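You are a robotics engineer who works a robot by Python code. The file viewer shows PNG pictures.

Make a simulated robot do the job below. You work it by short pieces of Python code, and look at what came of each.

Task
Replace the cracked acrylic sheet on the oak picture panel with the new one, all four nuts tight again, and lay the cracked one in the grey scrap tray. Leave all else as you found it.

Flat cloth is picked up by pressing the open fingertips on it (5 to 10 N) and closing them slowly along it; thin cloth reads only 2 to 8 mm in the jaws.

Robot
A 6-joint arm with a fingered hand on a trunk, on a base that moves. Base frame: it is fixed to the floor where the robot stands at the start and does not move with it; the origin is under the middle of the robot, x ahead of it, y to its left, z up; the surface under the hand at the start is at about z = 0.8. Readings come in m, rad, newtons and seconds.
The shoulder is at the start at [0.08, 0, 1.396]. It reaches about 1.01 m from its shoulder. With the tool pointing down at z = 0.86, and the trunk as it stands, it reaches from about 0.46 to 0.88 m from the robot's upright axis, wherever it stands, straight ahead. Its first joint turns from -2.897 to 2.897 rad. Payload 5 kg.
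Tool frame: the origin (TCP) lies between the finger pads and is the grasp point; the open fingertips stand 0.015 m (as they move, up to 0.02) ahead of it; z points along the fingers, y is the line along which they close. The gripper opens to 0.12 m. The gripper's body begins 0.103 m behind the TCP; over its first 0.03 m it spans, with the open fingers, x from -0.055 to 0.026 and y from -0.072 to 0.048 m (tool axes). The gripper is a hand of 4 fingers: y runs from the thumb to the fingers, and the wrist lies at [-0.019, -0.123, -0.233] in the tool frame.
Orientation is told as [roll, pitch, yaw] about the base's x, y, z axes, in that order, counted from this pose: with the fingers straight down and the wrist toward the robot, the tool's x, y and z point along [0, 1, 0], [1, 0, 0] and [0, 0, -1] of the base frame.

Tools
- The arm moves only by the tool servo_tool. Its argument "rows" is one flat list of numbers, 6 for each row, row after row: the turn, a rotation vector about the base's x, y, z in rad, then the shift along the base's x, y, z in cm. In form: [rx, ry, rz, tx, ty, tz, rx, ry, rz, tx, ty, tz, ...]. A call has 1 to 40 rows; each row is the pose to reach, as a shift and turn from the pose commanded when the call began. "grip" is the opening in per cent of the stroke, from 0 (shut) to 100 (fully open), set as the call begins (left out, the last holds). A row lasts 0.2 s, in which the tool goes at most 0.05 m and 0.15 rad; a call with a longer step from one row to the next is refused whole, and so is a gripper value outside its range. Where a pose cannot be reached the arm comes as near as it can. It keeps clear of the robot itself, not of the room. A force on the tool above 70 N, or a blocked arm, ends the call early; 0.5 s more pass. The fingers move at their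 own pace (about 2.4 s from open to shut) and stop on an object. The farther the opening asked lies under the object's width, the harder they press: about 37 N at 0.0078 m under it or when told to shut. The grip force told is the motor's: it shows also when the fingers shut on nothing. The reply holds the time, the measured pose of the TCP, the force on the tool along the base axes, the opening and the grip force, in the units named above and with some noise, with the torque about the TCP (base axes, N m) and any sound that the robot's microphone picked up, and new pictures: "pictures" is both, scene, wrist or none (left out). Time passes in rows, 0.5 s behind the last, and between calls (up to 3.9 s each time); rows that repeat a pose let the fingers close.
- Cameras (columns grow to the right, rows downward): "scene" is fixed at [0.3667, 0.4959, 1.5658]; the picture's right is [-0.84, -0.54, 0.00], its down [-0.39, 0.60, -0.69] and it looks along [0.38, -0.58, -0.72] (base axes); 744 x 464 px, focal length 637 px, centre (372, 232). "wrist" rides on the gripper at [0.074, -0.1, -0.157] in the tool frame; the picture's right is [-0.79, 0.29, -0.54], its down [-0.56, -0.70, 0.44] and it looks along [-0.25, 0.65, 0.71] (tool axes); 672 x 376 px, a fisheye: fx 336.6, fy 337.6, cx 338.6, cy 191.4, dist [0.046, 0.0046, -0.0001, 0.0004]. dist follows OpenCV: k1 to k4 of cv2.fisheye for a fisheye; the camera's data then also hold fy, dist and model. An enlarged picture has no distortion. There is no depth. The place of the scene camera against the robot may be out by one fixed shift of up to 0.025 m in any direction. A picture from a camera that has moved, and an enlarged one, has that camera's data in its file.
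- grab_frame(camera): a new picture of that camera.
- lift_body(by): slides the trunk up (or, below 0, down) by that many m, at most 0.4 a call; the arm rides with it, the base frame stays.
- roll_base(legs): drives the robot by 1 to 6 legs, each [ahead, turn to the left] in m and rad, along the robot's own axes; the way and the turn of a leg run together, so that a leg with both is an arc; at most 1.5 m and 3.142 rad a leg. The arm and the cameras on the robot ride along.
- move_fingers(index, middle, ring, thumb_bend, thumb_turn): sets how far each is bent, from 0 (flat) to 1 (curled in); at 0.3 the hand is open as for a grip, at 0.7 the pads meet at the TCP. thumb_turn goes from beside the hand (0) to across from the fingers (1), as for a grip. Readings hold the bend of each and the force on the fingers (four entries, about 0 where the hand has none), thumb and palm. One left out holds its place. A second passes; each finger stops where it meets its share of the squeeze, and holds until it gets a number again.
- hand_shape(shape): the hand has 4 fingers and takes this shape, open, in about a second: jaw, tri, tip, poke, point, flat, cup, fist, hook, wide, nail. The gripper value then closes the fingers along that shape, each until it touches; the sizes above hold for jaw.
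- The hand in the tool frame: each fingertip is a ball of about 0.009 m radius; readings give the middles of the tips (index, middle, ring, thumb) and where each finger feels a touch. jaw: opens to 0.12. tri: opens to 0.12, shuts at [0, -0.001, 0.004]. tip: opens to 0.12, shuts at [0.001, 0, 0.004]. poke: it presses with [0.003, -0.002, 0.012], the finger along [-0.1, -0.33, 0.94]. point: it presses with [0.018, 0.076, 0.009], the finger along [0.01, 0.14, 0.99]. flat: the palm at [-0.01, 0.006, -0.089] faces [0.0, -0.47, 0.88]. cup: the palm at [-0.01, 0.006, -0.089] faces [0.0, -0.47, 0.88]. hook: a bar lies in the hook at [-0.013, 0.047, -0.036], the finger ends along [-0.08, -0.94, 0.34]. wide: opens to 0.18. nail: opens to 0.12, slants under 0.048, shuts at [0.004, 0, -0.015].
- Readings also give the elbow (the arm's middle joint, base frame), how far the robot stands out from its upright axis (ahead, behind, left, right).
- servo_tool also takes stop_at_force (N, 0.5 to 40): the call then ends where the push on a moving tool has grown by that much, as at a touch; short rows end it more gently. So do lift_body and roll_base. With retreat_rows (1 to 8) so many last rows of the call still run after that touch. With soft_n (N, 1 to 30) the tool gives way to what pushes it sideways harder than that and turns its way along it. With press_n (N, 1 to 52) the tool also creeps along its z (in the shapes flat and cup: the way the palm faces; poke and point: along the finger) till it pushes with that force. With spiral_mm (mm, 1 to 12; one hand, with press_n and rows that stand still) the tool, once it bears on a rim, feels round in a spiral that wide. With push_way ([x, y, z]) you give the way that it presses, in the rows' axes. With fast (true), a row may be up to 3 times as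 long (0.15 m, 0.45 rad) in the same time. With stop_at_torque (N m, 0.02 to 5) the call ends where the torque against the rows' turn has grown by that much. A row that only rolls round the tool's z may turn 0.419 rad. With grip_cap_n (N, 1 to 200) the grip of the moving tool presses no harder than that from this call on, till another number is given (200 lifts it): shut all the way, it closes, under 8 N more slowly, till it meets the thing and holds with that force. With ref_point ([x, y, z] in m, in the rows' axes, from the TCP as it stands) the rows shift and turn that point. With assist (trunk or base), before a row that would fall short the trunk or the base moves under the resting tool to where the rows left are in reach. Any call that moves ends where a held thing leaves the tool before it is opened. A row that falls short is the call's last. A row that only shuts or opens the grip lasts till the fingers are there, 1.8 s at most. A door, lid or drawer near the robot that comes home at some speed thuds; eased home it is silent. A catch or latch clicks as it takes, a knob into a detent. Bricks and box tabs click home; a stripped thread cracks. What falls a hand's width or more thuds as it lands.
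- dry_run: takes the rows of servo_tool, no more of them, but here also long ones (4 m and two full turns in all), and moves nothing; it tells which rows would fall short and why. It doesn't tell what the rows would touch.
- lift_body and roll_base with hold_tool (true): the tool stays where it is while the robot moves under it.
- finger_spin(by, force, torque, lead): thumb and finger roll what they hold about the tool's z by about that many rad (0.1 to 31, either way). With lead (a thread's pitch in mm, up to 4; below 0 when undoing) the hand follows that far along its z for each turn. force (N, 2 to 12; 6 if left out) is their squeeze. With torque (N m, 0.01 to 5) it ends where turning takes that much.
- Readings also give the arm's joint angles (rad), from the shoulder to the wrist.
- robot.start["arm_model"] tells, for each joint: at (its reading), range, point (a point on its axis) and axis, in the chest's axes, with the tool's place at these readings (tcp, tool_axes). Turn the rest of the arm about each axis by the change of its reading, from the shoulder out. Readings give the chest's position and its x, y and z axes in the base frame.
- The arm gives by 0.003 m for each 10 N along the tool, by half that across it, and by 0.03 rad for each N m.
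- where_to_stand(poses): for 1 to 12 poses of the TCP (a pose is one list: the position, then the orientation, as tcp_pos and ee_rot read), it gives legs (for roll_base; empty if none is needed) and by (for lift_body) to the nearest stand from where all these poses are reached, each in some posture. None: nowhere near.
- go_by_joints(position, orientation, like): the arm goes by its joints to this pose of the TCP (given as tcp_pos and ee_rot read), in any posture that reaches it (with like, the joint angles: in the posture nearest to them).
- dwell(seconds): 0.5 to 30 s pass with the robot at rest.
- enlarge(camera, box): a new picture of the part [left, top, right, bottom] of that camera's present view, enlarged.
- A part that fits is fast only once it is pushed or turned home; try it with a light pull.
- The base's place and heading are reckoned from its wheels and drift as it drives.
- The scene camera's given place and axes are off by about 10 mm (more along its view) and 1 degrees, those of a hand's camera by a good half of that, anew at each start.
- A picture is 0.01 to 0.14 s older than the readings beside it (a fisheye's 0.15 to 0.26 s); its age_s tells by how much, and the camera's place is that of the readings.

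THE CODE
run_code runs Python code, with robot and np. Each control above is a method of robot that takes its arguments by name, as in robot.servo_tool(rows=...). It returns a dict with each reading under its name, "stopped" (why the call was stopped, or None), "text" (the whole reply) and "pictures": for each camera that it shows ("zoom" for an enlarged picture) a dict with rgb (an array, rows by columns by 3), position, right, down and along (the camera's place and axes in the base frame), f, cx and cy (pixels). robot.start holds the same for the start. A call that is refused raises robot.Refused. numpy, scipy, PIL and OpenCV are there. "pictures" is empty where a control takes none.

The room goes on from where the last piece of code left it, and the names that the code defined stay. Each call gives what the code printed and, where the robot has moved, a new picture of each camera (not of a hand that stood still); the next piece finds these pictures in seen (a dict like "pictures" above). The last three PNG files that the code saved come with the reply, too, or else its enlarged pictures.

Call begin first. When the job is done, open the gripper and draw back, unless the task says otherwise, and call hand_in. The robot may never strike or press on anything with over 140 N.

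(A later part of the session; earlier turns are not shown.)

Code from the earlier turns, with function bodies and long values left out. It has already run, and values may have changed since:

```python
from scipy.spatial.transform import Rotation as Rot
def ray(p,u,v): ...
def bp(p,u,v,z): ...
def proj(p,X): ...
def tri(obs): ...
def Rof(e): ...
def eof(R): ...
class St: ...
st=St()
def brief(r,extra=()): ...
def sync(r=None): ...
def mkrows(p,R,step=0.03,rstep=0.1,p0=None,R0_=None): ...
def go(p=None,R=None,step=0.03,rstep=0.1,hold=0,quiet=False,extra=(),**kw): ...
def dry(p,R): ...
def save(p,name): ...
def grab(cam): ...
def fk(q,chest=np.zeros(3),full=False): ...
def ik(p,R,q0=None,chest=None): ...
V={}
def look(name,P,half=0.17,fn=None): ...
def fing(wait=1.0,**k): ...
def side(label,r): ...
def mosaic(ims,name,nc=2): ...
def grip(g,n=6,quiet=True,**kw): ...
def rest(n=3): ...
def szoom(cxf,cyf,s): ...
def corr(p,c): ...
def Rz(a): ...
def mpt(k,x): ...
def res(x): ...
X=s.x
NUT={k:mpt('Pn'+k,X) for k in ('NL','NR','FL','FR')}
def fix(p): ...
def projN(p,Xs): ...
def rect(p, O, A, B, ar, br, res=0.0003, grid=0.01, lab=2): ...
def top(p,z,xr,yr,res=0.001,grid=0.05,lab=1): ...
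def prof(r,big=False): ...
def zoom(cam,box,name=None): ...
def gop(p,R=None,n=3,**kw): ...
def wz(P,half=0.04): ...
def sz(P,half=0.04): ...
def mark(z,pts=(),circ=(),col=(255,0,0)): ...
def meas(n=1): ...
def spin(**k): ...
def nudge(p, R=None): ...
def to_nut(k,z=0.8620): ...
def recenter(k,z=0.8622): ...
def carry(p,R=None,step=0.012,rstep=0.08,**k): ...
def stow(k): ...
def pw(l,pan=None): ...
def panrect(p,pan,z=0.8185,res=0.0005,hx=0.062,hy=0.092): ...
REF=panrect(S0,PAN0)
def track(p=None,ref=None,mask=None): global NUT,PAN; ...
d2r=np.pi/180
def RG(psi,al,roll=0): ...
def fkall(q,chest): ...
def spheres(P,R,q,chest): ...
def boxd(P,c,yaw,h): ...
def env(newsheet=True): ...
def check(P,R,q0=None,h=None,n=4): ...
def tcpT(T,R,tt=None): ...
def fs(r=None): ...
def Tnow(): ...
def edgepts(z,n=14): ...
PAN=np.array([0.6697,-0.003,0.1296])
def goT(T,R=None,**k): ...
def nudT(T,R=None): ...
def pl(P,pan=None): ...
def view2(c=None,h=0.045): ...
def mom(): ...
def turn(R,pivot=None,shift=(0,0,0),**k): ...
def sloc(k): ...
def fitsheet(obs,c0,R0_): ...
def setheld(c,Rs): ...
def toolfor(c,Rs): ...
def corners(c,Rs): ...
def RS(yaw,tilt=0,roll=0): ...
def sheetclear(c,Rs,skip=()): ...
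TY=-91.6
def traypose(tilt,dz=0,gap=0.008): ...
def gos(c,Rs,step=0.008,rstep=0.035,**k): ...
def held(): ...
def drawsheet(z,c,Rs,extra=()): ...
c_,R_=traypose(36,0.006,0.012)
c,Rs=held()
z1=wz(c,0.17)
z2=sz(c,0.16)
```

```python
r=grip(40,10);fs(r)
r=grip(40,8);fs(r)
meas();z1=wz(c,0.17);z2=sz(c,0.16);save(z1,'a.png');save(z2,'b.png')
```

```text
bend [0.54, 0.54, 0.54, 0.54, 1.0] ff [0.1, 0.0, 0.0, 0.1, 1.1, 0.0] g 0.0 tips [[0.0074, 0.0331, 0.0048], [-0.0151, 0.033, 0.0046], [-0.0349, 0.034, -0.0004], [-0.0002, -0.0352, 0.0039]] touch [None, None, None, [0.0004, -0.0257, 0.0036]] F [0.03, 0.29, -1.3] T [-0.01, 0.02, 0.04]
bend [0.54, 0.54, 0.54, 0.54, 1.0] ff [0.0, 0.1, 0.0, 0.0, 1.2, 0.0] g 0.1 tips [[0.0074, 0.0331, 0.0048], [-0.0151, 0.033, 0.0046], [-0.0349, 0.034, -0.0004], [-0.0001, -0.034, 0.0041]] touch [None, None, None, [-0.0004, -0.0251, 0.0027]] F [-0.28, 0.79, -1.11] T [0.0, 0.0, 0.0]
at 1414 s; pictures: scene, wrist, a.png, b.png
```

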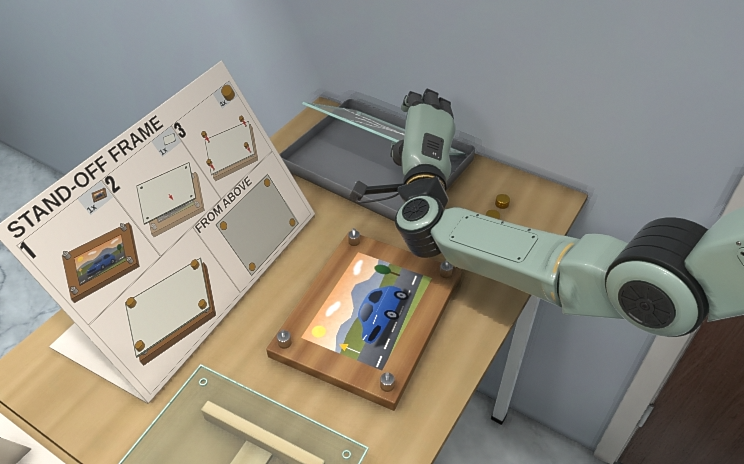

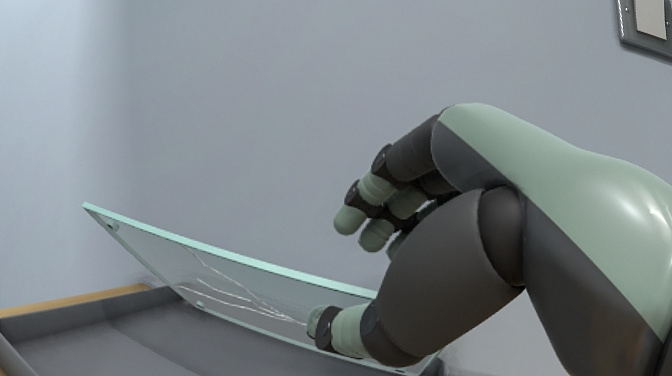

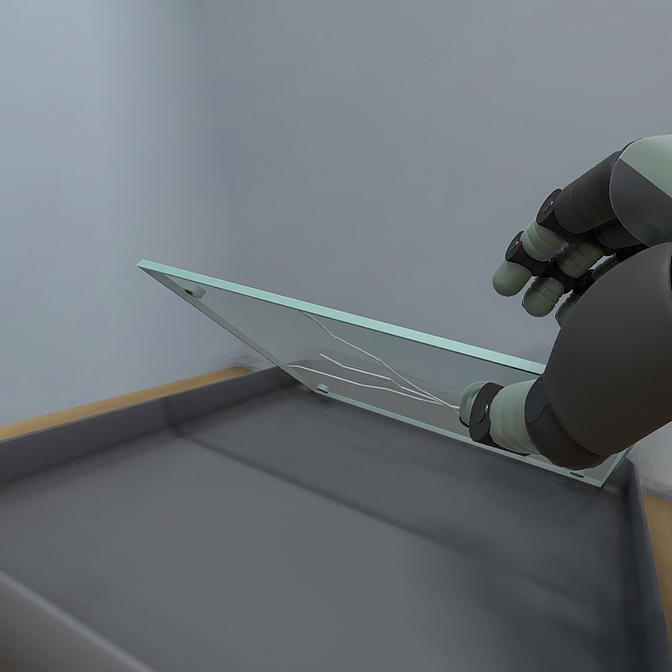

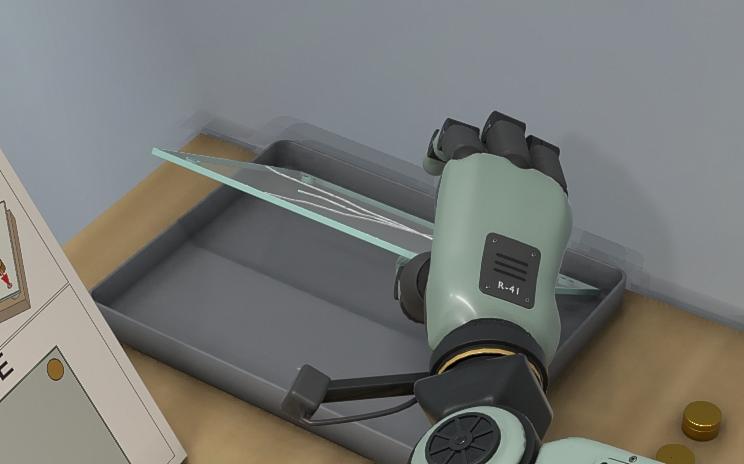

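```python
c,Rs=fitsheet([(z2,{'cNL':(154,149),'cFR':(603,292),'hFL':(307,179)}),(z1,{'mNL':(137,264),'hNL':(193,293),'hFL':(322,389),'hFR':(577,474),'mFR':(603,487)})],c,Rs);print(corners(c,Rs))
T=Tnow();TT=st.tips[3].copy();st.p,st.R=st.mP,st.mR
print('thumb in sheet',Rs.T@(T-c))
f=st.R[:,2];psi_t=np.degrees(np.arctan2(f[1],f[0]));print(psi_t,np.degrees(np.arcsin(-f[2])))
l=Rs.T@(T-c);Rg=st.R
goT(c+Rs@[-0.088,l[1],l[2]],step=0.0025,stop_at_force=3);mom()
meas();z1=wz(c,0.17);z2=sz(c,0.16);drawsheet(z1,c,Rs).save('a.png');drawsheet(z2,c,Rs).save('b.png')
```

```text
sheet [ 0.8497 -0.3465  0.8623] [  0.405   34.218  -91.2278] rms 0.9
{'NL': array([ 0.9814, -0.2671,  0.9193]), 'NR': array([ 0.7215, -0.2605,  0.9178]), 'FL': array([ 0.9779, -0.4325,  0.8069]), 'FR': array([ 0.718 , -0.4259,  0.8053])}
thumb in sheet [-0.067  -0.0616 -0.0099]
-44.681947610556755 30.945176072712744
t 1416.8 stop None pos [0.788, -0.2866, 0.9311] rot [0.642, -0.873, -1.557] F [0.5, 0.5, -0.7] T [-0.04, 0.01, -0.04] w 0.0474 g 0.1 ff [0.0, 0.0, 0.0, 0.1, 1.1, 0.0]
   | touch: [-, -, -, [0.0008, -0.0246, 0.0032]]
   | joints allow a turn about the tool's z of: [2.443, -4.363]
F [ 0.05  0.22 -1.16] F(u,l,z) [-0.12  0.2  -1.16] Tk(u,l,z) [0.005 0.036 0.012] ff [0.0, 0.1, 0.0, 0.1, 1.1, 0.1] touch [None, None, None, [-0.0005, -0.0252, 0.0032]]
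at 1419 s; pictures: scene, wrist, a.png, b.png
```

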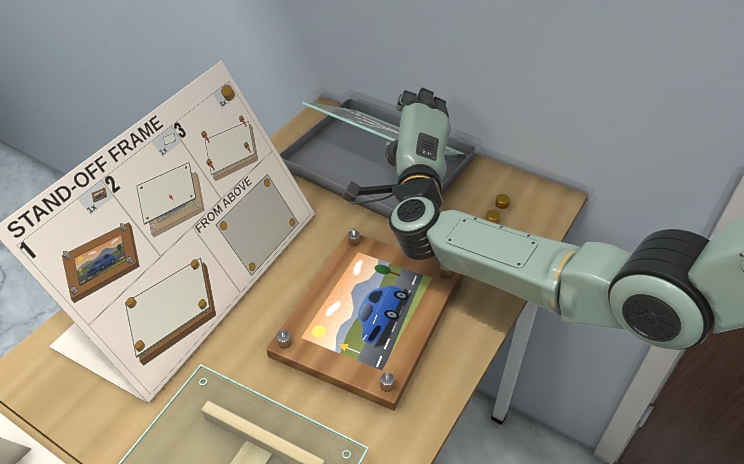

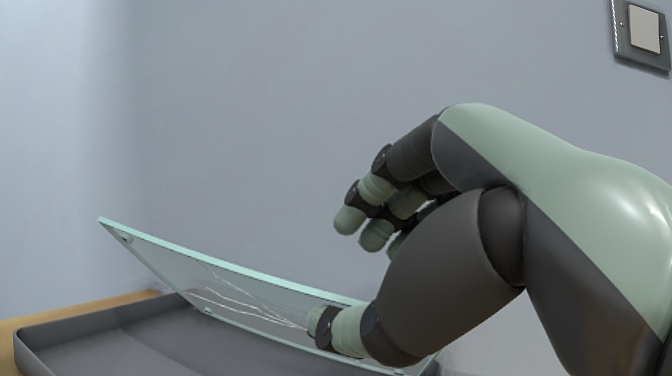

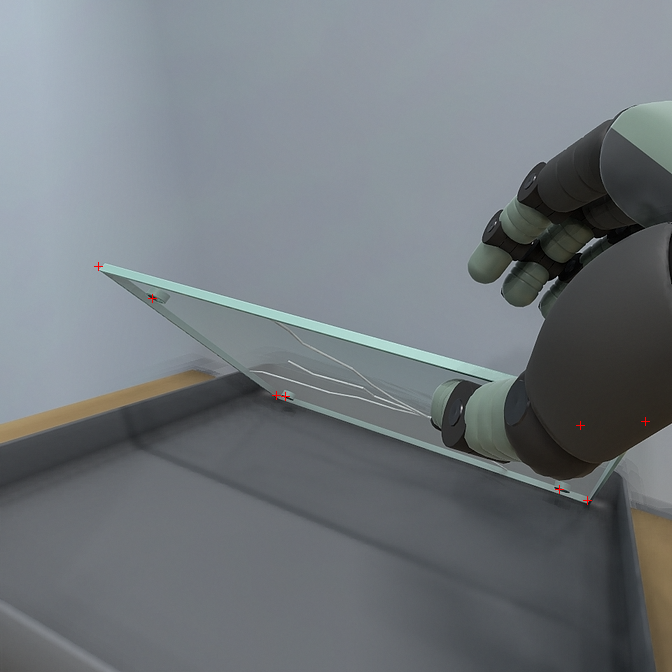

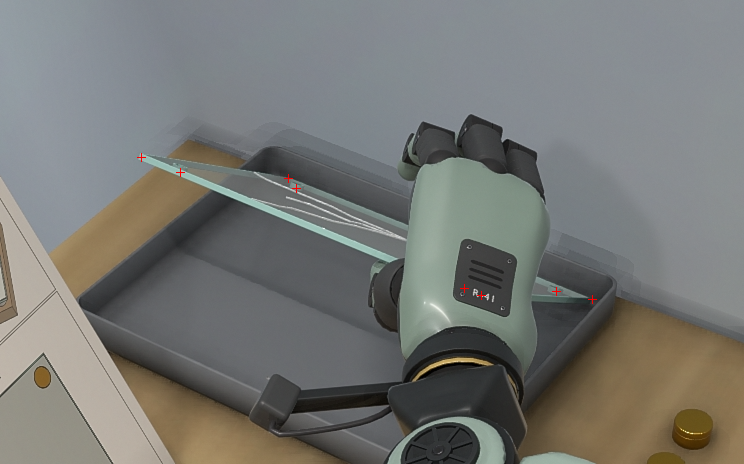

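```python
st.p,st.R=meas()
hinge=c+Rs@[0.1,0,0];yw=-91.2
from scipy.spatial.transform import Slerp
sl=Slerp([0,1],Rot.from_matrix([st.R,RG(-55,55,5)]))
plan=[]
for s_ in (0.25,0.5,0.75,1.0):
    th=34.2+(8-34.2)*s_;T=hinge+RS(yw,th)@[-0.188-0.007*s_,l[1],-0.0105-0.002*s_];R_=sl(s_).as_matrix();plan.append((T,R_))
q=st.last['joint angles']
for T,R_ in plan: print(T);q=check(tcpT(T,R_),R_,q)
for T,R_ in plan[:3]:
    r=goT(T,R_,step=0.003,rstep=0.03,stop_at_force=3,quiet=True);fs(r)
    if r['stopped']:break
meas();z1=wz([0.85,-0.32,0.82],0.17);z2=sz([0.85,-0.32,0.82],0.16);save(z1,'a.png');save(z2,'b.png')
```

```text
[ 0.79   -0.2547  0.8844]
q [ 0.13  0.5   0.    0.85  1.44  0.9  -1.01] err 0.0000 margin 0.82 [(49, 'j5a', 'postNR'), (61, 'thIP', 'tray'), (68, 'j5a', 'panel'), (71, 'j6', 'postNR')]
[ 0.7902 -0.2451  0.8643]
q [ 0.13  0.51  0.    0.86  1.56  0.84 -1.17] err 0.0000 margin 0.83 [(43, 'thIP', 'tray'), (54, 'j5a', 'postNR'), (62, 'thMCP', 'tray'), (68, 'thIP', 'table')]
[ 0.7904 -0.2379  0.843 ]
q [ 0.13  0.52  0.    0.83  1.67  0.8  -1.32] err 0.0000 margin 0.80 [(24, 'thIP', 'tray'), (46, 'thMCP', 'tray'), (49, 'thIP', 'table'), (57, 'j5a', 'postNR')]
[ 0.7905 -0.2331  0.8209]
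q [ 0.14  0.56  0.    0.77  1.78  0.76 -1.46] err 0.0000 margin 0.74 [(4, 'thIP', 'tray'), (29, 'thIP', 'table'), (29, 'thMCP', 'tray'), (51, 'cam', 'postFR')]
bend [0.54, 0.54, 0.54, 0.54, 1.0] ff [0.0, 0.0, 0.0, 0.1, 1.1, 0.0] g 0.1 tips [[0.0074, 0.0331, 0.0048], [-0.0151, 0.033, 0.0046], [-0.0349, 0.034, -0.0004], [-0.0003, -0.0339, 0.0039]] touch [None, None, None, [0.0003, -0.0263, -0.0012]] F [0.6, -0.1, -1.1] T [-0.01, 0.0, -0.02]
bend [0.54, 0.54, 0.54, 0.53, 1.0] ff [0.0, 0.0, 0.0, 0.1, 1.2, 0.0] g 0.0 tips [[0.0074, 0.0331, 0.0048], [-0.0151, 0.033, 0.0046], [-0.0349, 0.034, -0.0004], [0.0001, -0.0344, 0.0037]] touch [None, None, None, [0.0006, -0.03, -0.0107]] F [-0.8, -0.2, -0.4] T [-0.04, 0.0, 0.0]
bend [0.54, 0.54, 0.54, 0.54, 1.0] ff [0.1, 0.0, 0.1, 0.1, 1.2, 0.0] g 0.1 tips [[0.0074, 0.0331, 0.0048], [-0.0151, 0.033, 0.0046], [-0.0349, 0.034, -0.0004], [-0.0003, -0.0336, 0.0038]] touch [None, None, None, [-0.0015, -0.0304, -0.0089]] F [-0.2, 0.3, -1.5] T [-0.04, -0.02, 0.01]
at 1426 s; pictures: scene, wrist, a.png, b.png
```

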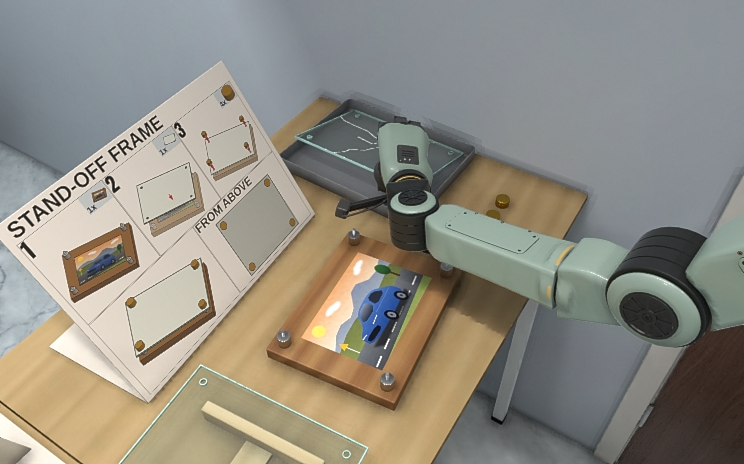

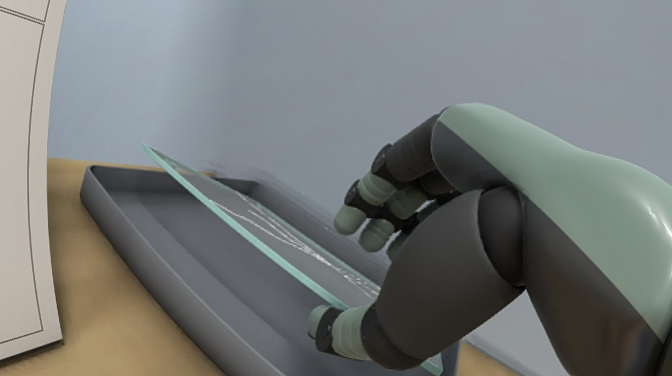

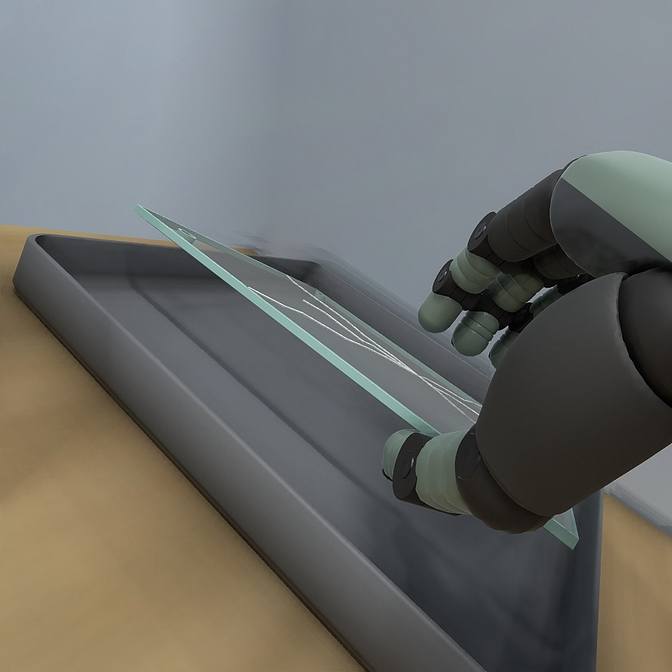

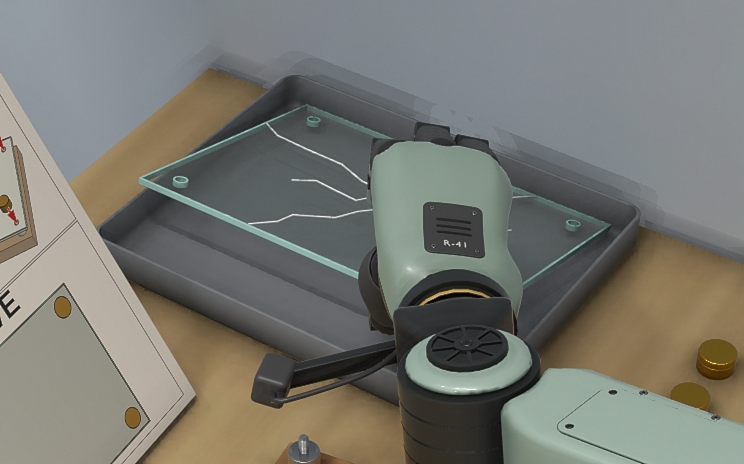

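```python
T,R_=plan[3];r=goT(T,R_,step=0.003,rstep=0.03,stop_at_force=3,quiet=True);fs(r)
R_=RG(-58,66,0);T2=np.array([0.7905,-0.2275,0.8175]);check(tcpT(T2,R_),R_)
if not r['stopped']:
    r=goT(T2,R_,step=0.002,rstep=0.03,stop_at_force=3,quiet=True);fs(r)
print(Tnow());fs()
z1=wz([0.82,-0.25,0.82],0.12);z2=sz([0.85,-0.32,0.82],0.16);save(z1,'a.png');save(z2,'b.png')
```

```text
bend [0.54, 0.54, 0.54, 0.53, 1.0] ff [0.1, 0.0, 0.1, 0.0, 1.2, 0.0] g 0.0 tips [[0.0074, 0.0331, 0.0048], [-0.0151, 0.033, 0.0046], [-0.0349, 0.034, -0.0004], [-0.0003, -0.0338, 0.0037]] touch [None, None, None, [-0.0017, -0.0301, -0.0083]] F [-0.1, 0.7, -2.1] T [-0.04, -0.03, -0.04]
q [ 0.14  0.67  0.    0.69  2.06  0.86 -1.73] err 0.0000 margin 0.65 [(3, 'thIP', 'tray'), (28, 'thIP', 'table'), (34, 'thMCP', 'tray'), (59, 'thMCP', 'table')]
bend [0.54, 0.54, 0.54, 0.54, 1.0] ff [0.0, 0.0, 0.0, 0.0, 1.3, 0.0] g 0.2 tips [[0.0074, 0.0331, 0.0048], [-0.0151, 0.033, 0.0046], [-0.0349, 0.034, -0.0004], [-0.0002, -0.0336, 0.0042]] touch [None, None, None, [-0.0038, -0.0281, -0.0033]] F [0.7, 1.2, -1.2] T [-0.02, -0.02, 0.01]
[ 0.7915 -0.2278  0.8173]
bend [0.54, 0.54, 0.54, 0.54, 1.0] ff [0.0, 0.0, 0.0, 0.0, 1.3, 0.0] g 0.1 tips [[0.0074, 0.0331, 0.0048], [-0.0151, 0.033, 0.0046], [-0.0349, 0.034, -0.0004], [-0.0002, -0.0336, 0.0042]] touch [None, None, None, [-0.004, -0.0285, -0.0023]] F [-0.15, 0.62, -1.31] T [-0.01, -0.02, 0.0]
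at 1431 s; pictures: scene, wrist, a.png, b.png
```

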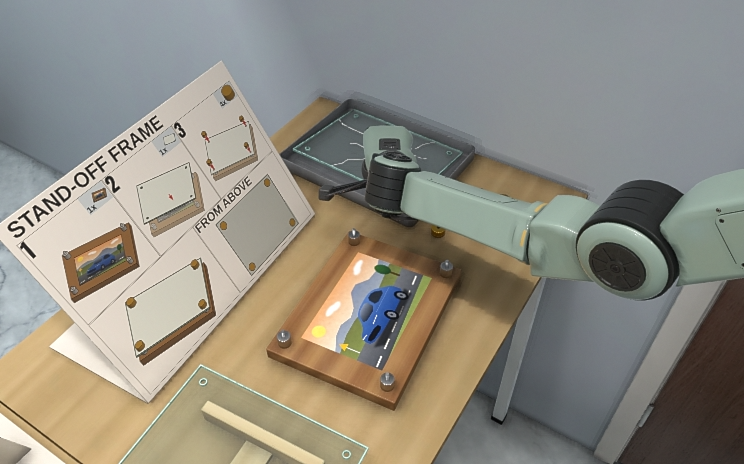

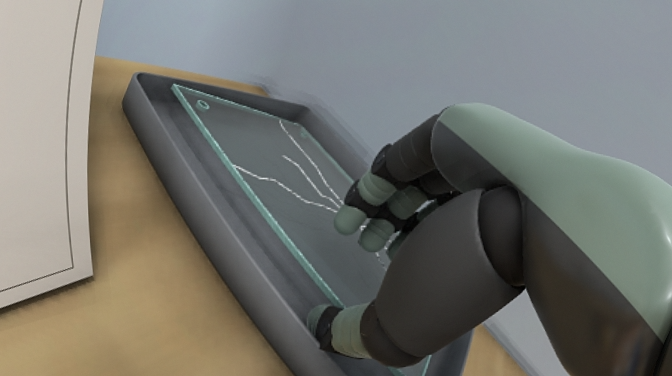

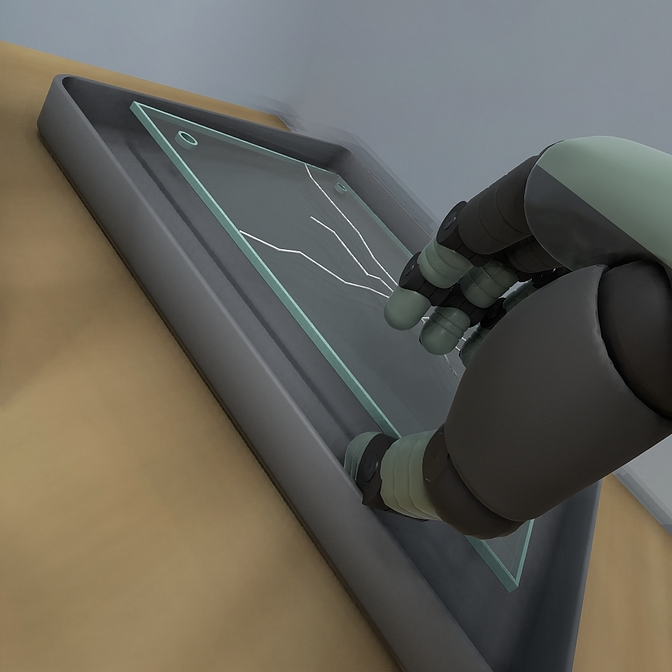

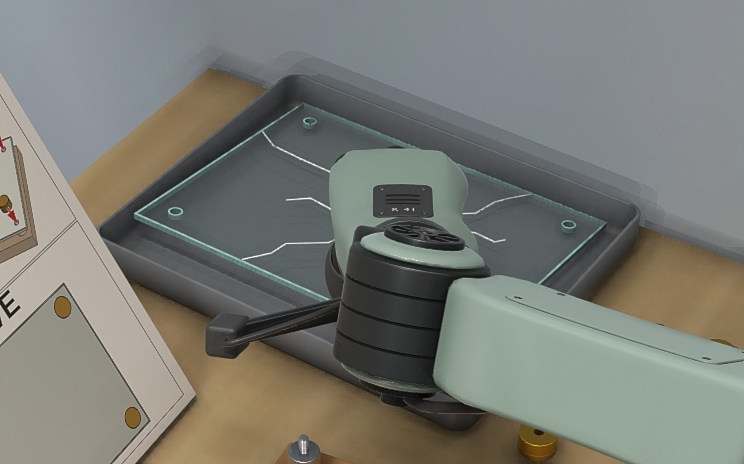

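```python
R_=RG(-60,77,0);T2=np.array([0.770,-0.2165,0.8205]);check(tcpT(T2,R_),R_)
r=goT(T2,R_,step=0.003,rstep=0.03,stop_at_force=3,extra=('heard',));fs(r)
print(Tnow());fs()
z1=wz([0.82,-0.25,0.82],0.12);z2=sz([0.85,-0.32,0.82],0.16);save(z1,'a.png');save(z2,'b.png')
```

```text
q [ 0.17  0.65  0.    0.82  2.36  0.99 -1.98] err 0.0000 margin 0.51 [(8, 'thIP', 'tray'), (33, 'thIP', 'table'), (43, 'thMCP', 'tray'), (66, 'cam', 'card')]
t 1433.6 stop None pos [0.7854, -0.2443, 0.8335] rot [0.002, -0.225, -1.047] F [0.5, -1.4, 0.5] T [0.0, 0.03, 0.04] w 0.0481 g 0.1 ff [0.1, 0.1, 0.0, 0.1, 1.5, 0.1]
   | touch: [-, -, -, [0.0038, -0.0487, -0.0086]]
   | joints allow a turn about the tool's z of: [0.349, -0.524]
bend [0.54, 0.54, 0.54, 0.54, 1.0] ff [0.1, 0.1, 0.0, 0.1, 1.5, 0.1] g 0.1 tips [[0.0074, 0.0331, 0.0048], [-0.0151, 0.033, 0.0046], [-0.0349, 0.034, -0.0004], [-0.0003, -0.0332, 0.0041]] touch [None, None, None, [0.0038, -0.0487, -0.0086]] F [0.5, -1.4, 0.5] T [0.0, 0.03, 0.04]
[ 0.7692 -0.2164  0.8231]
bend [0.54, 0.54, 0.54, 0.54, 1.0] ff [0.0, 0.0, 0.0, 0.0, 1.6, 0.1] g 0.0 tips [[0.0074, 0.0331, 0.0048], [-0.0151, 0.033, 0.0046], [-0.0349, 0.034, -0.0004], [0.0, -0.034, 0.003]] touch [None, None, None, [0.0044, -0.0483, -0.0078]] F [-0.09, -1.57, 0.36] T [0.05, 0.04, 0.04]
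at 1434 s; pictures: scene, wrist, a.png, b.png
```

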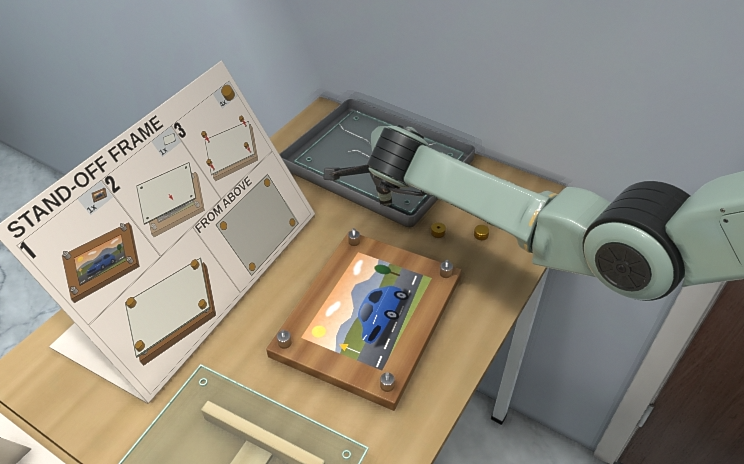

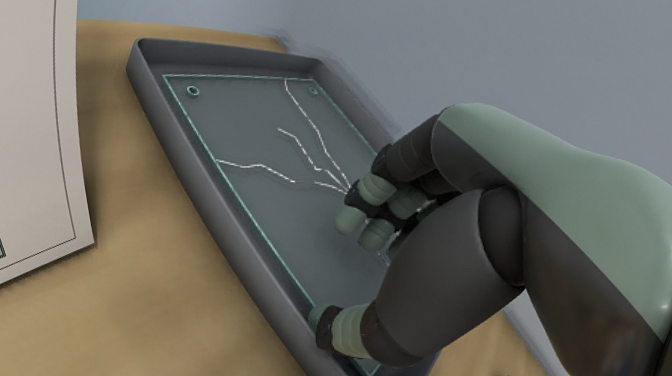

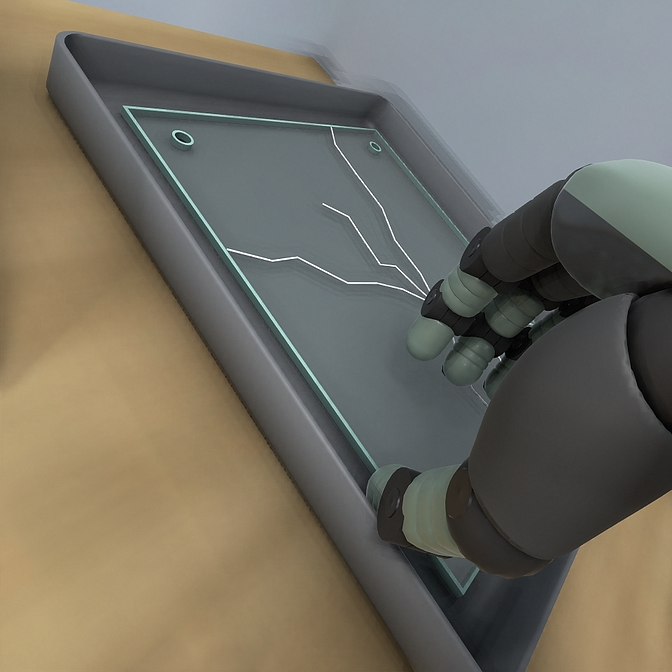

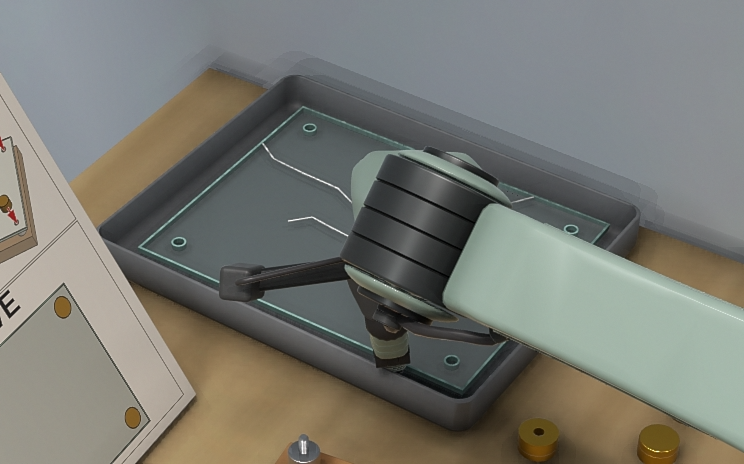

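```python
st.p,st.R=meas()
go(st.p+[0,-0.002,0.02],step=0.004,quiet=True)
go(st.p+[-0.02,0.0,0.07],step=0.015,quiet=True)
V['tray2']=zoom('wrist',[60,0,436,376],'a.png')
q=st.last['joint angles']
for P_,R_ in (([0.72,-0.22,0.95],RG(-58,45)),([0.66,-0.2,0.95],RG(-50,22)),([0.60,-0.12,0.93],RG(-20,18)),([0.58,-0.10,0.93],RG(15,18))):
    q=check(np.array(P_),R_,q)
    go(P_,R_,step=0.02,rstep=0.07,quiet=True);print(st.last['joint angles'])
zt=sz([0.857,-0.32,0.81],0.16);save(zt,'b.png')
track(ref=REF);mark(sz(pw([0,0,0.83]),0.14),[NUT[k]-[0,0,0.006] for k in NUT]).save('c.png')
```

```text
q [ 0.03  0.28  0.    1.43  1.82  1.01 -1.82] err 0.0000 margin 0.99 [(104, 'thIP', 'tray'), (114, 'thMCP', 'postNR'), (115, 'thIP', 'panel'), (116, 'thIP', 'nut4')]
[0.033, 0.283, 0.0, 1.412, 1.817, 1.018, -1.805]
q [ 0.03  0.06  0.    1.4   1.15  0.92 -1.22] err 0.0000 margin 1.09 [(63, 'j5a', 'table'), (65, 'thMCP', 'postNR'), (67, 'cam', 'panel'), (73, 'thIP', 'postNR')]
[0.03, 0.068, 0.0, 1.384, 1.141, 0.923, -1.206]
q [ 0.18 -0.22  0.    1.57  0.3   0.58 -0.31] err 0.0000 margin 0.93 [(44, 'thIP', 'postNR'), (64, 'cam', 'table'), (67, 'thIP', 'panel'), (71, 'thMCP', 'postNR')]
[0.183, -0.215, 0.0, 1.56, 0.295, 0.576, -0.302]
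q [ 0.63 -0.12  0.    1.48 -1.03  1.03  1.09] err 0.0000 margin 0.98 [(56, 'thIP', 'postNR'), (73, 'thIP', 'panel'), (87, 'thMCP', 'postNR'), (90, 'thIP', 'table')]
[0.628, -0.11, 0.0, 1.461, -1.021, 1.04, 1.077]
panel [ 0.6688 -0.004   0.1235] moved [-0.0018 -0.0004 -0.014 ] cc 0.9731794713864177
at 1447 s; pictures: scene, wrist, a.png, b.png, c.png
```

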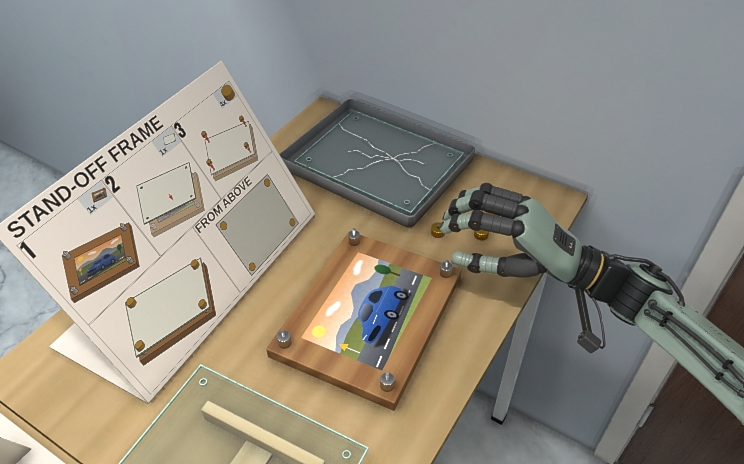

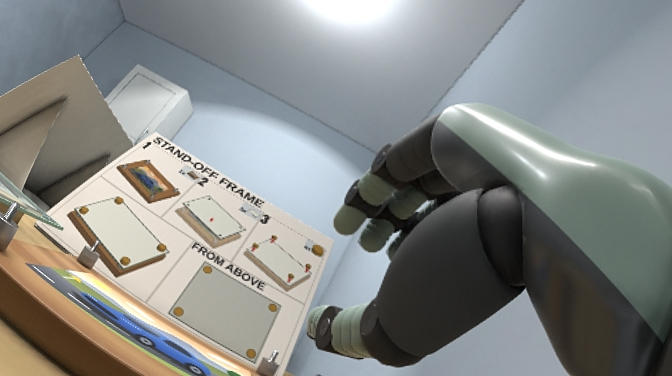

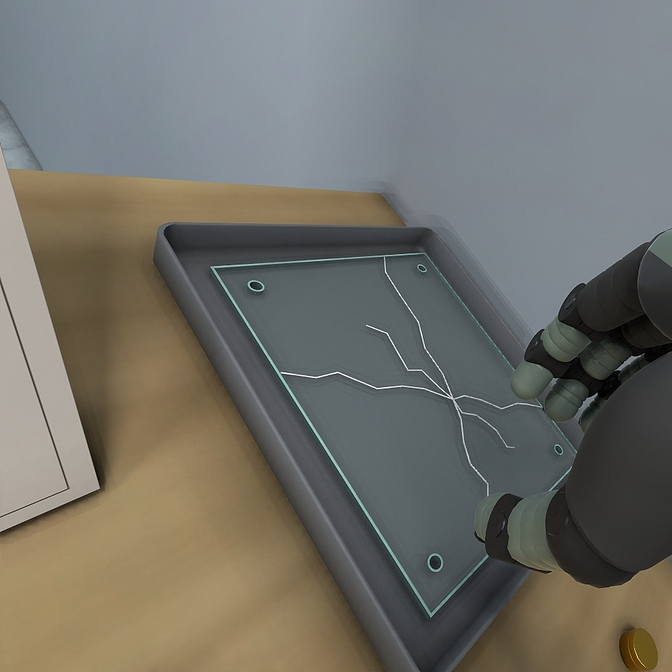

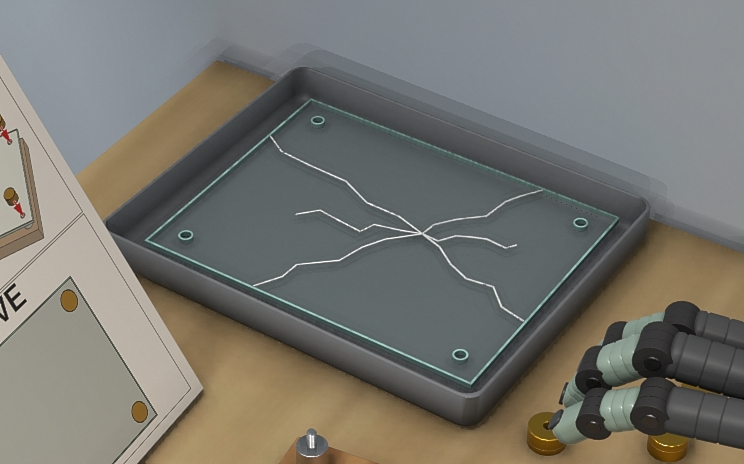

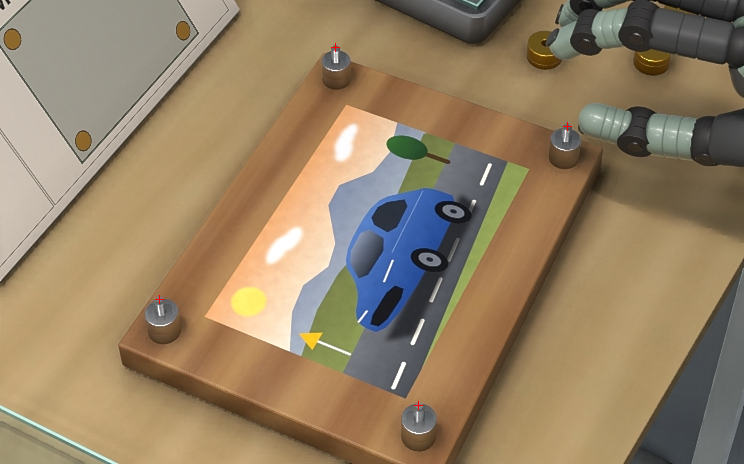

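```python
REF=panrect(sz(pw([0,0,0.82]),0.12),PAN)
NEW=np.array([X[5],X[6],X[7]])
def nw(l): return Rz(NEW[2])@np.array(l,float)+[NEW[0],NEW[1],0]
zs=zoom('scene',[100,340,400,464]);mark(zs,[nw([a,b,0.8328]) for a,b in ((.13,-.1),(-.13,-.1),(.11,-.08),(-.11,-.08))]).save('a.png')
rect(V['n1'],[NEW[0],NEW[1],0.8288],Rz(NEW[2])[:,1],Rz(NEW[2])[:,0],(0.12,-0.12),(0.15,-0.15),0.0004,0.01,2).save('b.png')
TT=np.array([0,-0.042,0.0035]);psi=NEW[2]/d2r+24;u=np.array([np.cos(psi*d2r),np.sin(psi*d2r),0])
Tg=nw([-0.089,-0.029,0.816]);q=st.last['joint angles']
for T,ps,al in ((Tg-0.08*u+[0,0,0.08],psi,11),(Tg-0.08*u,psi,11),(Tg,psi,11),(Tg+[0,0,0.1],psi,18),([0.56,0.16,0.93],0,18),([0.59,0.12,0.93],-30,18),(pw([-0.03,0.083,0.92]),-59,20),(pw([-0.03,0.083,0.89]),-59,22),(pw([-0.03,0.088,0.86]),-59,30),(pw([-0.03,0.10,0.838]),-59,35),(pw([-0.045,0.14,0.838]),-59,35)):
    R=RG(ps,al);q=check(tcpT(T,R),R,q)
```

```text
q [-0.36 -0.27  0.    1.54 -0.18  0.77  0.2 ] err 0.0000 margin 0.88 [(94, 'thMCP', 'table'), (95, 'thIP', 'table'), (107, 'thIP', 'rest'), (110, 'flange', 'table')]
q [-0.36 -0.16  0.    1.17 -0.15  1.02  0.14] err 0.0000 margin 0.99 [(15, 'thIP', 'table'), (20, 'thMCP', 'table'), (45, 'thProx', 'table'), (63, 'heelR', 'table')]
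q [-0.4   0.04  0.    0.96 -0.11  1.03  0.11] err 0.0000 margin 0.93 [(5, 'flange', 'table'), (7, 'thIP', 'rest'), (9, 'heel', 'table'), (12, 'thMCP', 'table')]
q [-0.4  -0.13  0.    1.57 -0.23  0.47  0.24] err 0.0000 margin 0.99 [(89, 'thIP', 'rest'), (102, 'thMCP', 'rest'), (104, 'j6', 'table'), (110, 'flange', 'table')]
q [-0.55 -0.25  0.    1.72  0.89  0.69 -0.95] err 0.0000 margin 0.84 [(97, 'thIP', 'postNL'), (115, 'thMCP', 'postNL'), (117, 'thIP', 'panel'), (126, 'thIP', 'rest')]
q [-0.68 -0.02  0.    1.51  1.19  1.26 -1.36] err 0.0000 margin 0.75 [(81, 'thIP', 'postNL'), (95, 'thMCP', 'postNL'), (100, 'cam', 'table'), (108, 'thIP', 'panel')]
q [-0.61  0.32  0.    1.06  1.29  1.69 -1.4 ] err 0.0000 margin 0.32 [(63, 'j5a', 'table'), (66, 'cam', 'rest'), (75, 'thIP', 'postNL'), (76, 'thMCP', 'postNL')]
q [-0.61  0.34  0.    0.95  1.33  1.7  -1.32] err 0.0000 margin 0.31 [(42, 'cam', 'rest'), (42, 'j5a', 'table'), (49, 'thIP', 'postNL'), (49, 'thMCP', 'postNL')]
q [-0.61  0.35  0.    0.97  1.47  1.66 -1.32] err 0.0000 margin 0.34 [(30, 'thIP', 'postNL'), (32, 'thMCP', 'postNL'), (37, 'cam', 'rest'), (41, 'thIP', 'panel')]
q [-0.62  0.36  0.    0.94  1.56  1.65 -1.3 ] err 0.0000 margin 0.35 [(21, 'thIP', 'panel'), (22, 'thIP', 'postNL'), (27, 'thMCP', 'postNL'), (30, 'cam', 'rest')]
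q [-0.7   0.39  0.    0.89  1.58  1.73 -1.29] err 0.0000 margin 0.27 [(30, 'cam', 'rest'), (30, 'thIP', 'panel'), (31, 'thIP', 'postNL'), (45, 'thIP', 'table')]
at 1447 s; pictures: a.png, b.png
```

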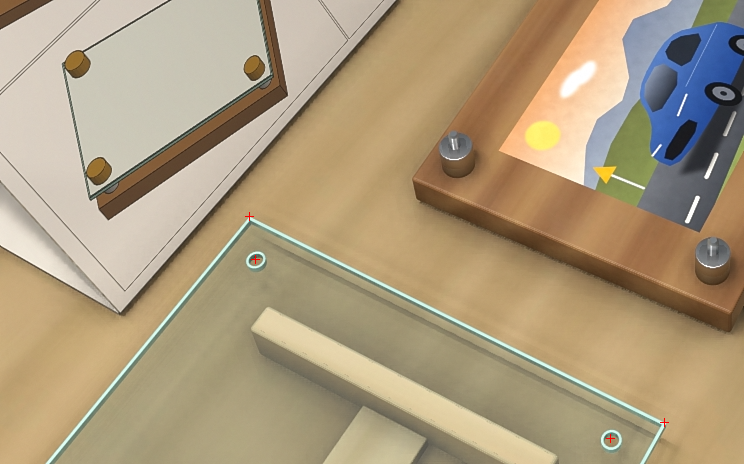

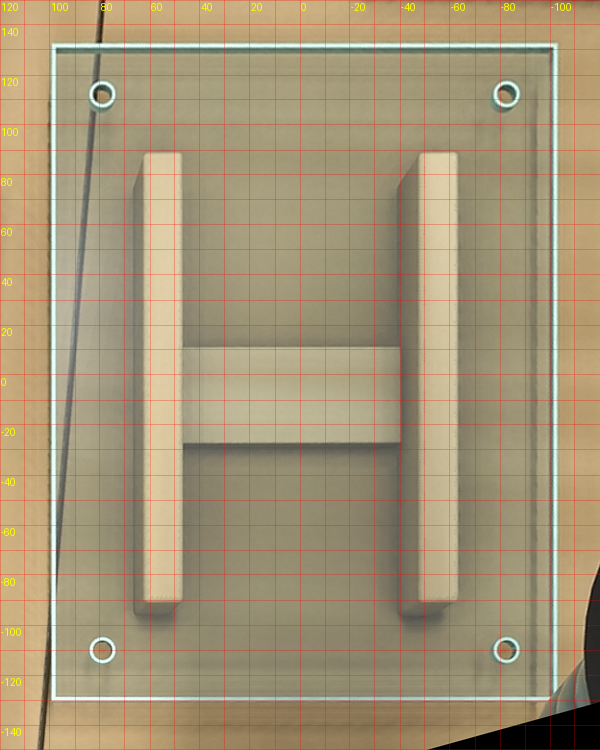

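```python
r=grip(56,6);fs(fing(index=0.86,middle=0.87,wait=2))
TT=np.array(st.last['fingertips'][3]);Rg=RG(psi,13)
go([0.55,0.05,0.94],RG(15,15),step=0.02,rstep=0.06,quiet=True)
T0=Tg-0.08*u
dry(tcpT(T0+[0,0,0.08],Rg),Rg)
goT(T0+[0,0,0.08],step=0.02,rstep=0.06,quiet=True)
dry(tcpT(T0,Rg),Rg)
goT(T0+[0,0,0.006],step=0.005,stop_at_force=3,extra=('joint angles',))
nudT(T0)
def nl(P): return Rz(-NEW[2])@(np.array(P)-[NEW[0],NEW[1],0])
def view3(h=0.05):
    T=Tnow();print('T local',nl(T));fs()
    mark(wz(T,h),[nw([-0.13,y,0.8288]) for y in np.linspace(-0.1,0.1,21)]+[T]).save('a.png');mark(sz(T,0.08),[T]).save('b.png')
view3()
```

```text
bend [0.86, 0.87, 0.48, 0.55, 1.0] ff [0.0, 0.0, 0.0, 0.0, 0.0, 0.0] g 0.1 tips [[0.0065, -0.0195, -0.0336], [-0.0131, -0.0168, -0.0374], [-0.036, 0.0426, -0.0004], [0.0, -0.044, 0.0035]] touch None F [0.08, -0.05, -0.03] T [-0.02, -0.02, 0.01]
would fall short: row 1, 2, 3, 4 (row 1: the arm would meet the robot's body; short by 0.045 m and 0.07 rad; the last pose is in reach with the trunk moved by 0.05 m; with assist the robot looks for a place from which the rows are in reach)
fingertips at the last pose, as now bent (base frame): [[0.489, 0.182, 0.926], [0.495, 0.163, 0.929], [0.551, 0.168, 0.978], [0.519, 0.191, 0.892]]
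every row is in reach
fingertips at the last pose, as now bent (base frame): [[0.519, 0.017, 0.848], [0.521, -0.004, 0.851], [0.577, -0.012, 0.899], [0.549, 0.018, 0.814]]
t 1457.8 stop None pos [0.5562, 0.0189, 0.8646] rot [0.015, -1.3, 0.244] F [-0.3, -0.4, -0.3] T [0.01, 0.03, 0.0] w 0.0308 g 0.0 ff [0.0, 0.1, 0.0, 0.0, 0.0, 0.1]
   | joint angles: [0.271, -0.201, 0.0, 1.297, -0.593, 0.99, 0.567]
   | joints allow a turn about the tool's z of: [0.698, -2.967]
T local [-0.1616 -0.0605  0.8132]
bend [0.86, 0.87, 0.48, 0.55, 1.0] ff [0.1, 0.1, 0.0, 0.0, 0.0, 0.0] g 0.1 tips [[0.0065, -0.0195, -0.0336], [-0.0131, -0.0168, -0.0374], [-0.0346, 0.043, -0.0002], [0.0, -0.044, 0.0035]] touch None F [-0.18, -0.16, -0.27] T [-0.03, 0.02, -0.01]
at 1461 s; pictures: scene, wrist, a.png, b.png
```

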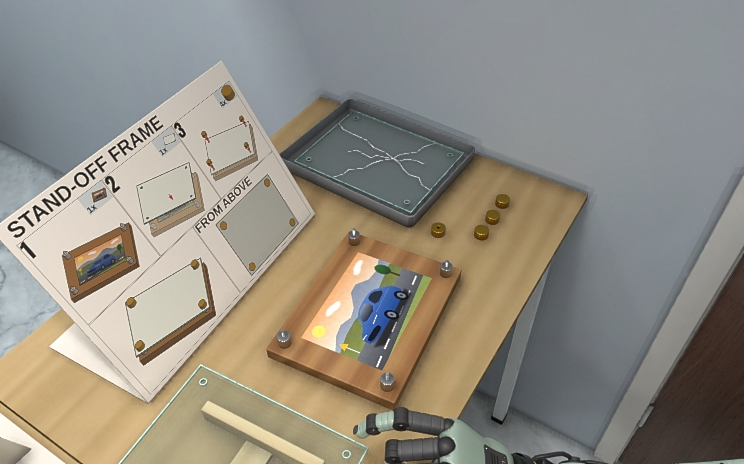

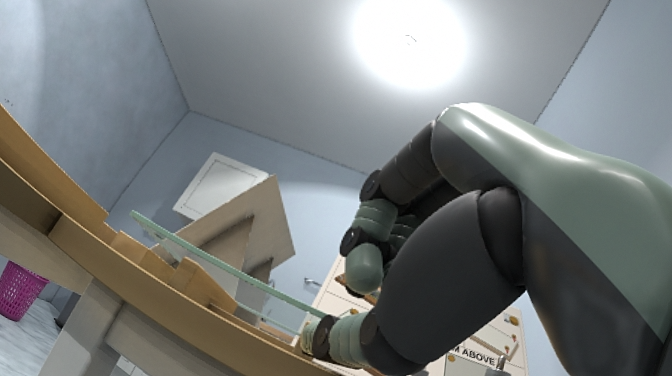

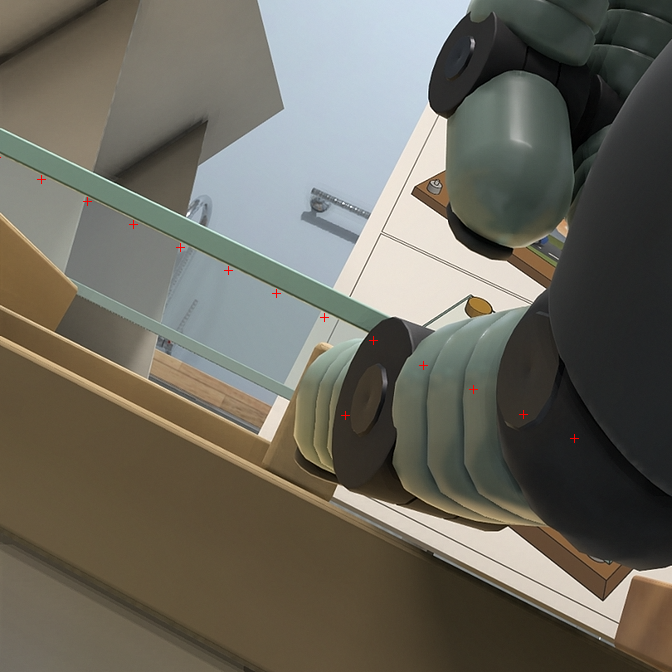

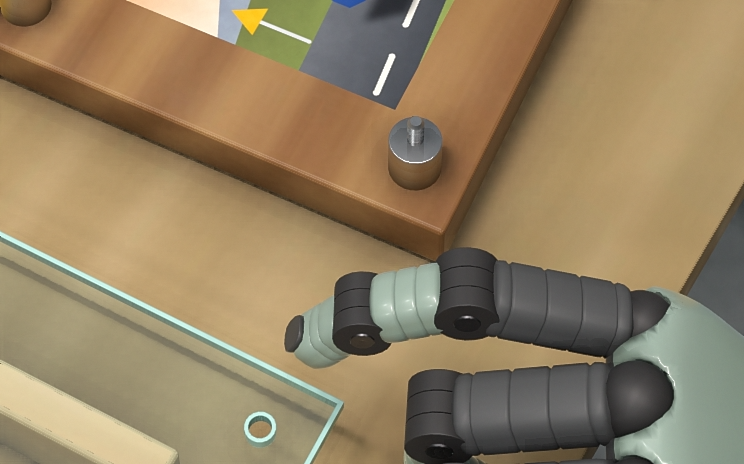

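```python
_go=go
def go(p=None,R=None,**k):
    r=_go(p,R,**k)
    if 'out of reach' in r['text']:
        sync(r);print([l for l in r['text'].split('\n') if 'out of reach' in l]);raise RuntimeError('fell short')
    return r
track()
Tg=nw([-0.089,-0.029,0.8175]);dry(tcpT(Tg,Rg),Rg)
st.p,st.R=meas()
goT(Tg-0.05*u,step=0.003,stop_at_force=2,quiet=True);nudT(Tg-0.045*u);print(nl(Tnow()))
mark(wz(Tnow(),0.05)).save('c.png')
r=goT(Tg-0.012*u,step=0.0025,stop_at_force=2,extra=('touch',))
view3()
```

```text
panel [ 0.6688 -0.004   0.1236] moved [ 0.     -0.      0.0001] cc 0.9999804081107408
every row is in reach
fingertips at the last pose, as now bent (base frame): [[0.553, 0.252, 0.849], [0.559, 0.233, 0.852], [0.614, 0.238, 0.902], [0.583, 0.261, 0.816]]
[-0.13   -0.0478  0.8185]
t 1469.8 stop None pos [0.5778, 0.2561, 0.8616] rot [-0.009, -1.344, 0.507] F [0.3, -0.3, -0.8] T [-0.02, 0.0, 0.01] w 0.0313 g 0.1 ff [0.1, 0.1, 0.1, 0.0, 1.0, 0.0]
   | touch: [-, -, -, [-0.0012, -0.039, -0.0194]]
   | joints allow a turn about the tool's z of: [2.793, -2.793]
T local [-0.0997 -0.0349  0.8163]
bend [0.86, 0.87, 0.48, 0.55, 1.0] ff [0.0, 0.1, 0.0, 0.0, 1.0, 0.1] g 1.0 tips [[0.0065, -0.0195, -0.0336], [-0.0131, -0.0168, -0.0374], [-0.0346, 0.043, -0.0002], [0.0007, -0.0456, 0.0043]] touch [None, None, None, [-0.0008, -0.0383, -0.019]] F [-0.59, -0.33, -0.88] T [0.02, 0.04, 0.0]
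at 1470 s; pictures: scene, wrist, c.png, a.png, b.png
```

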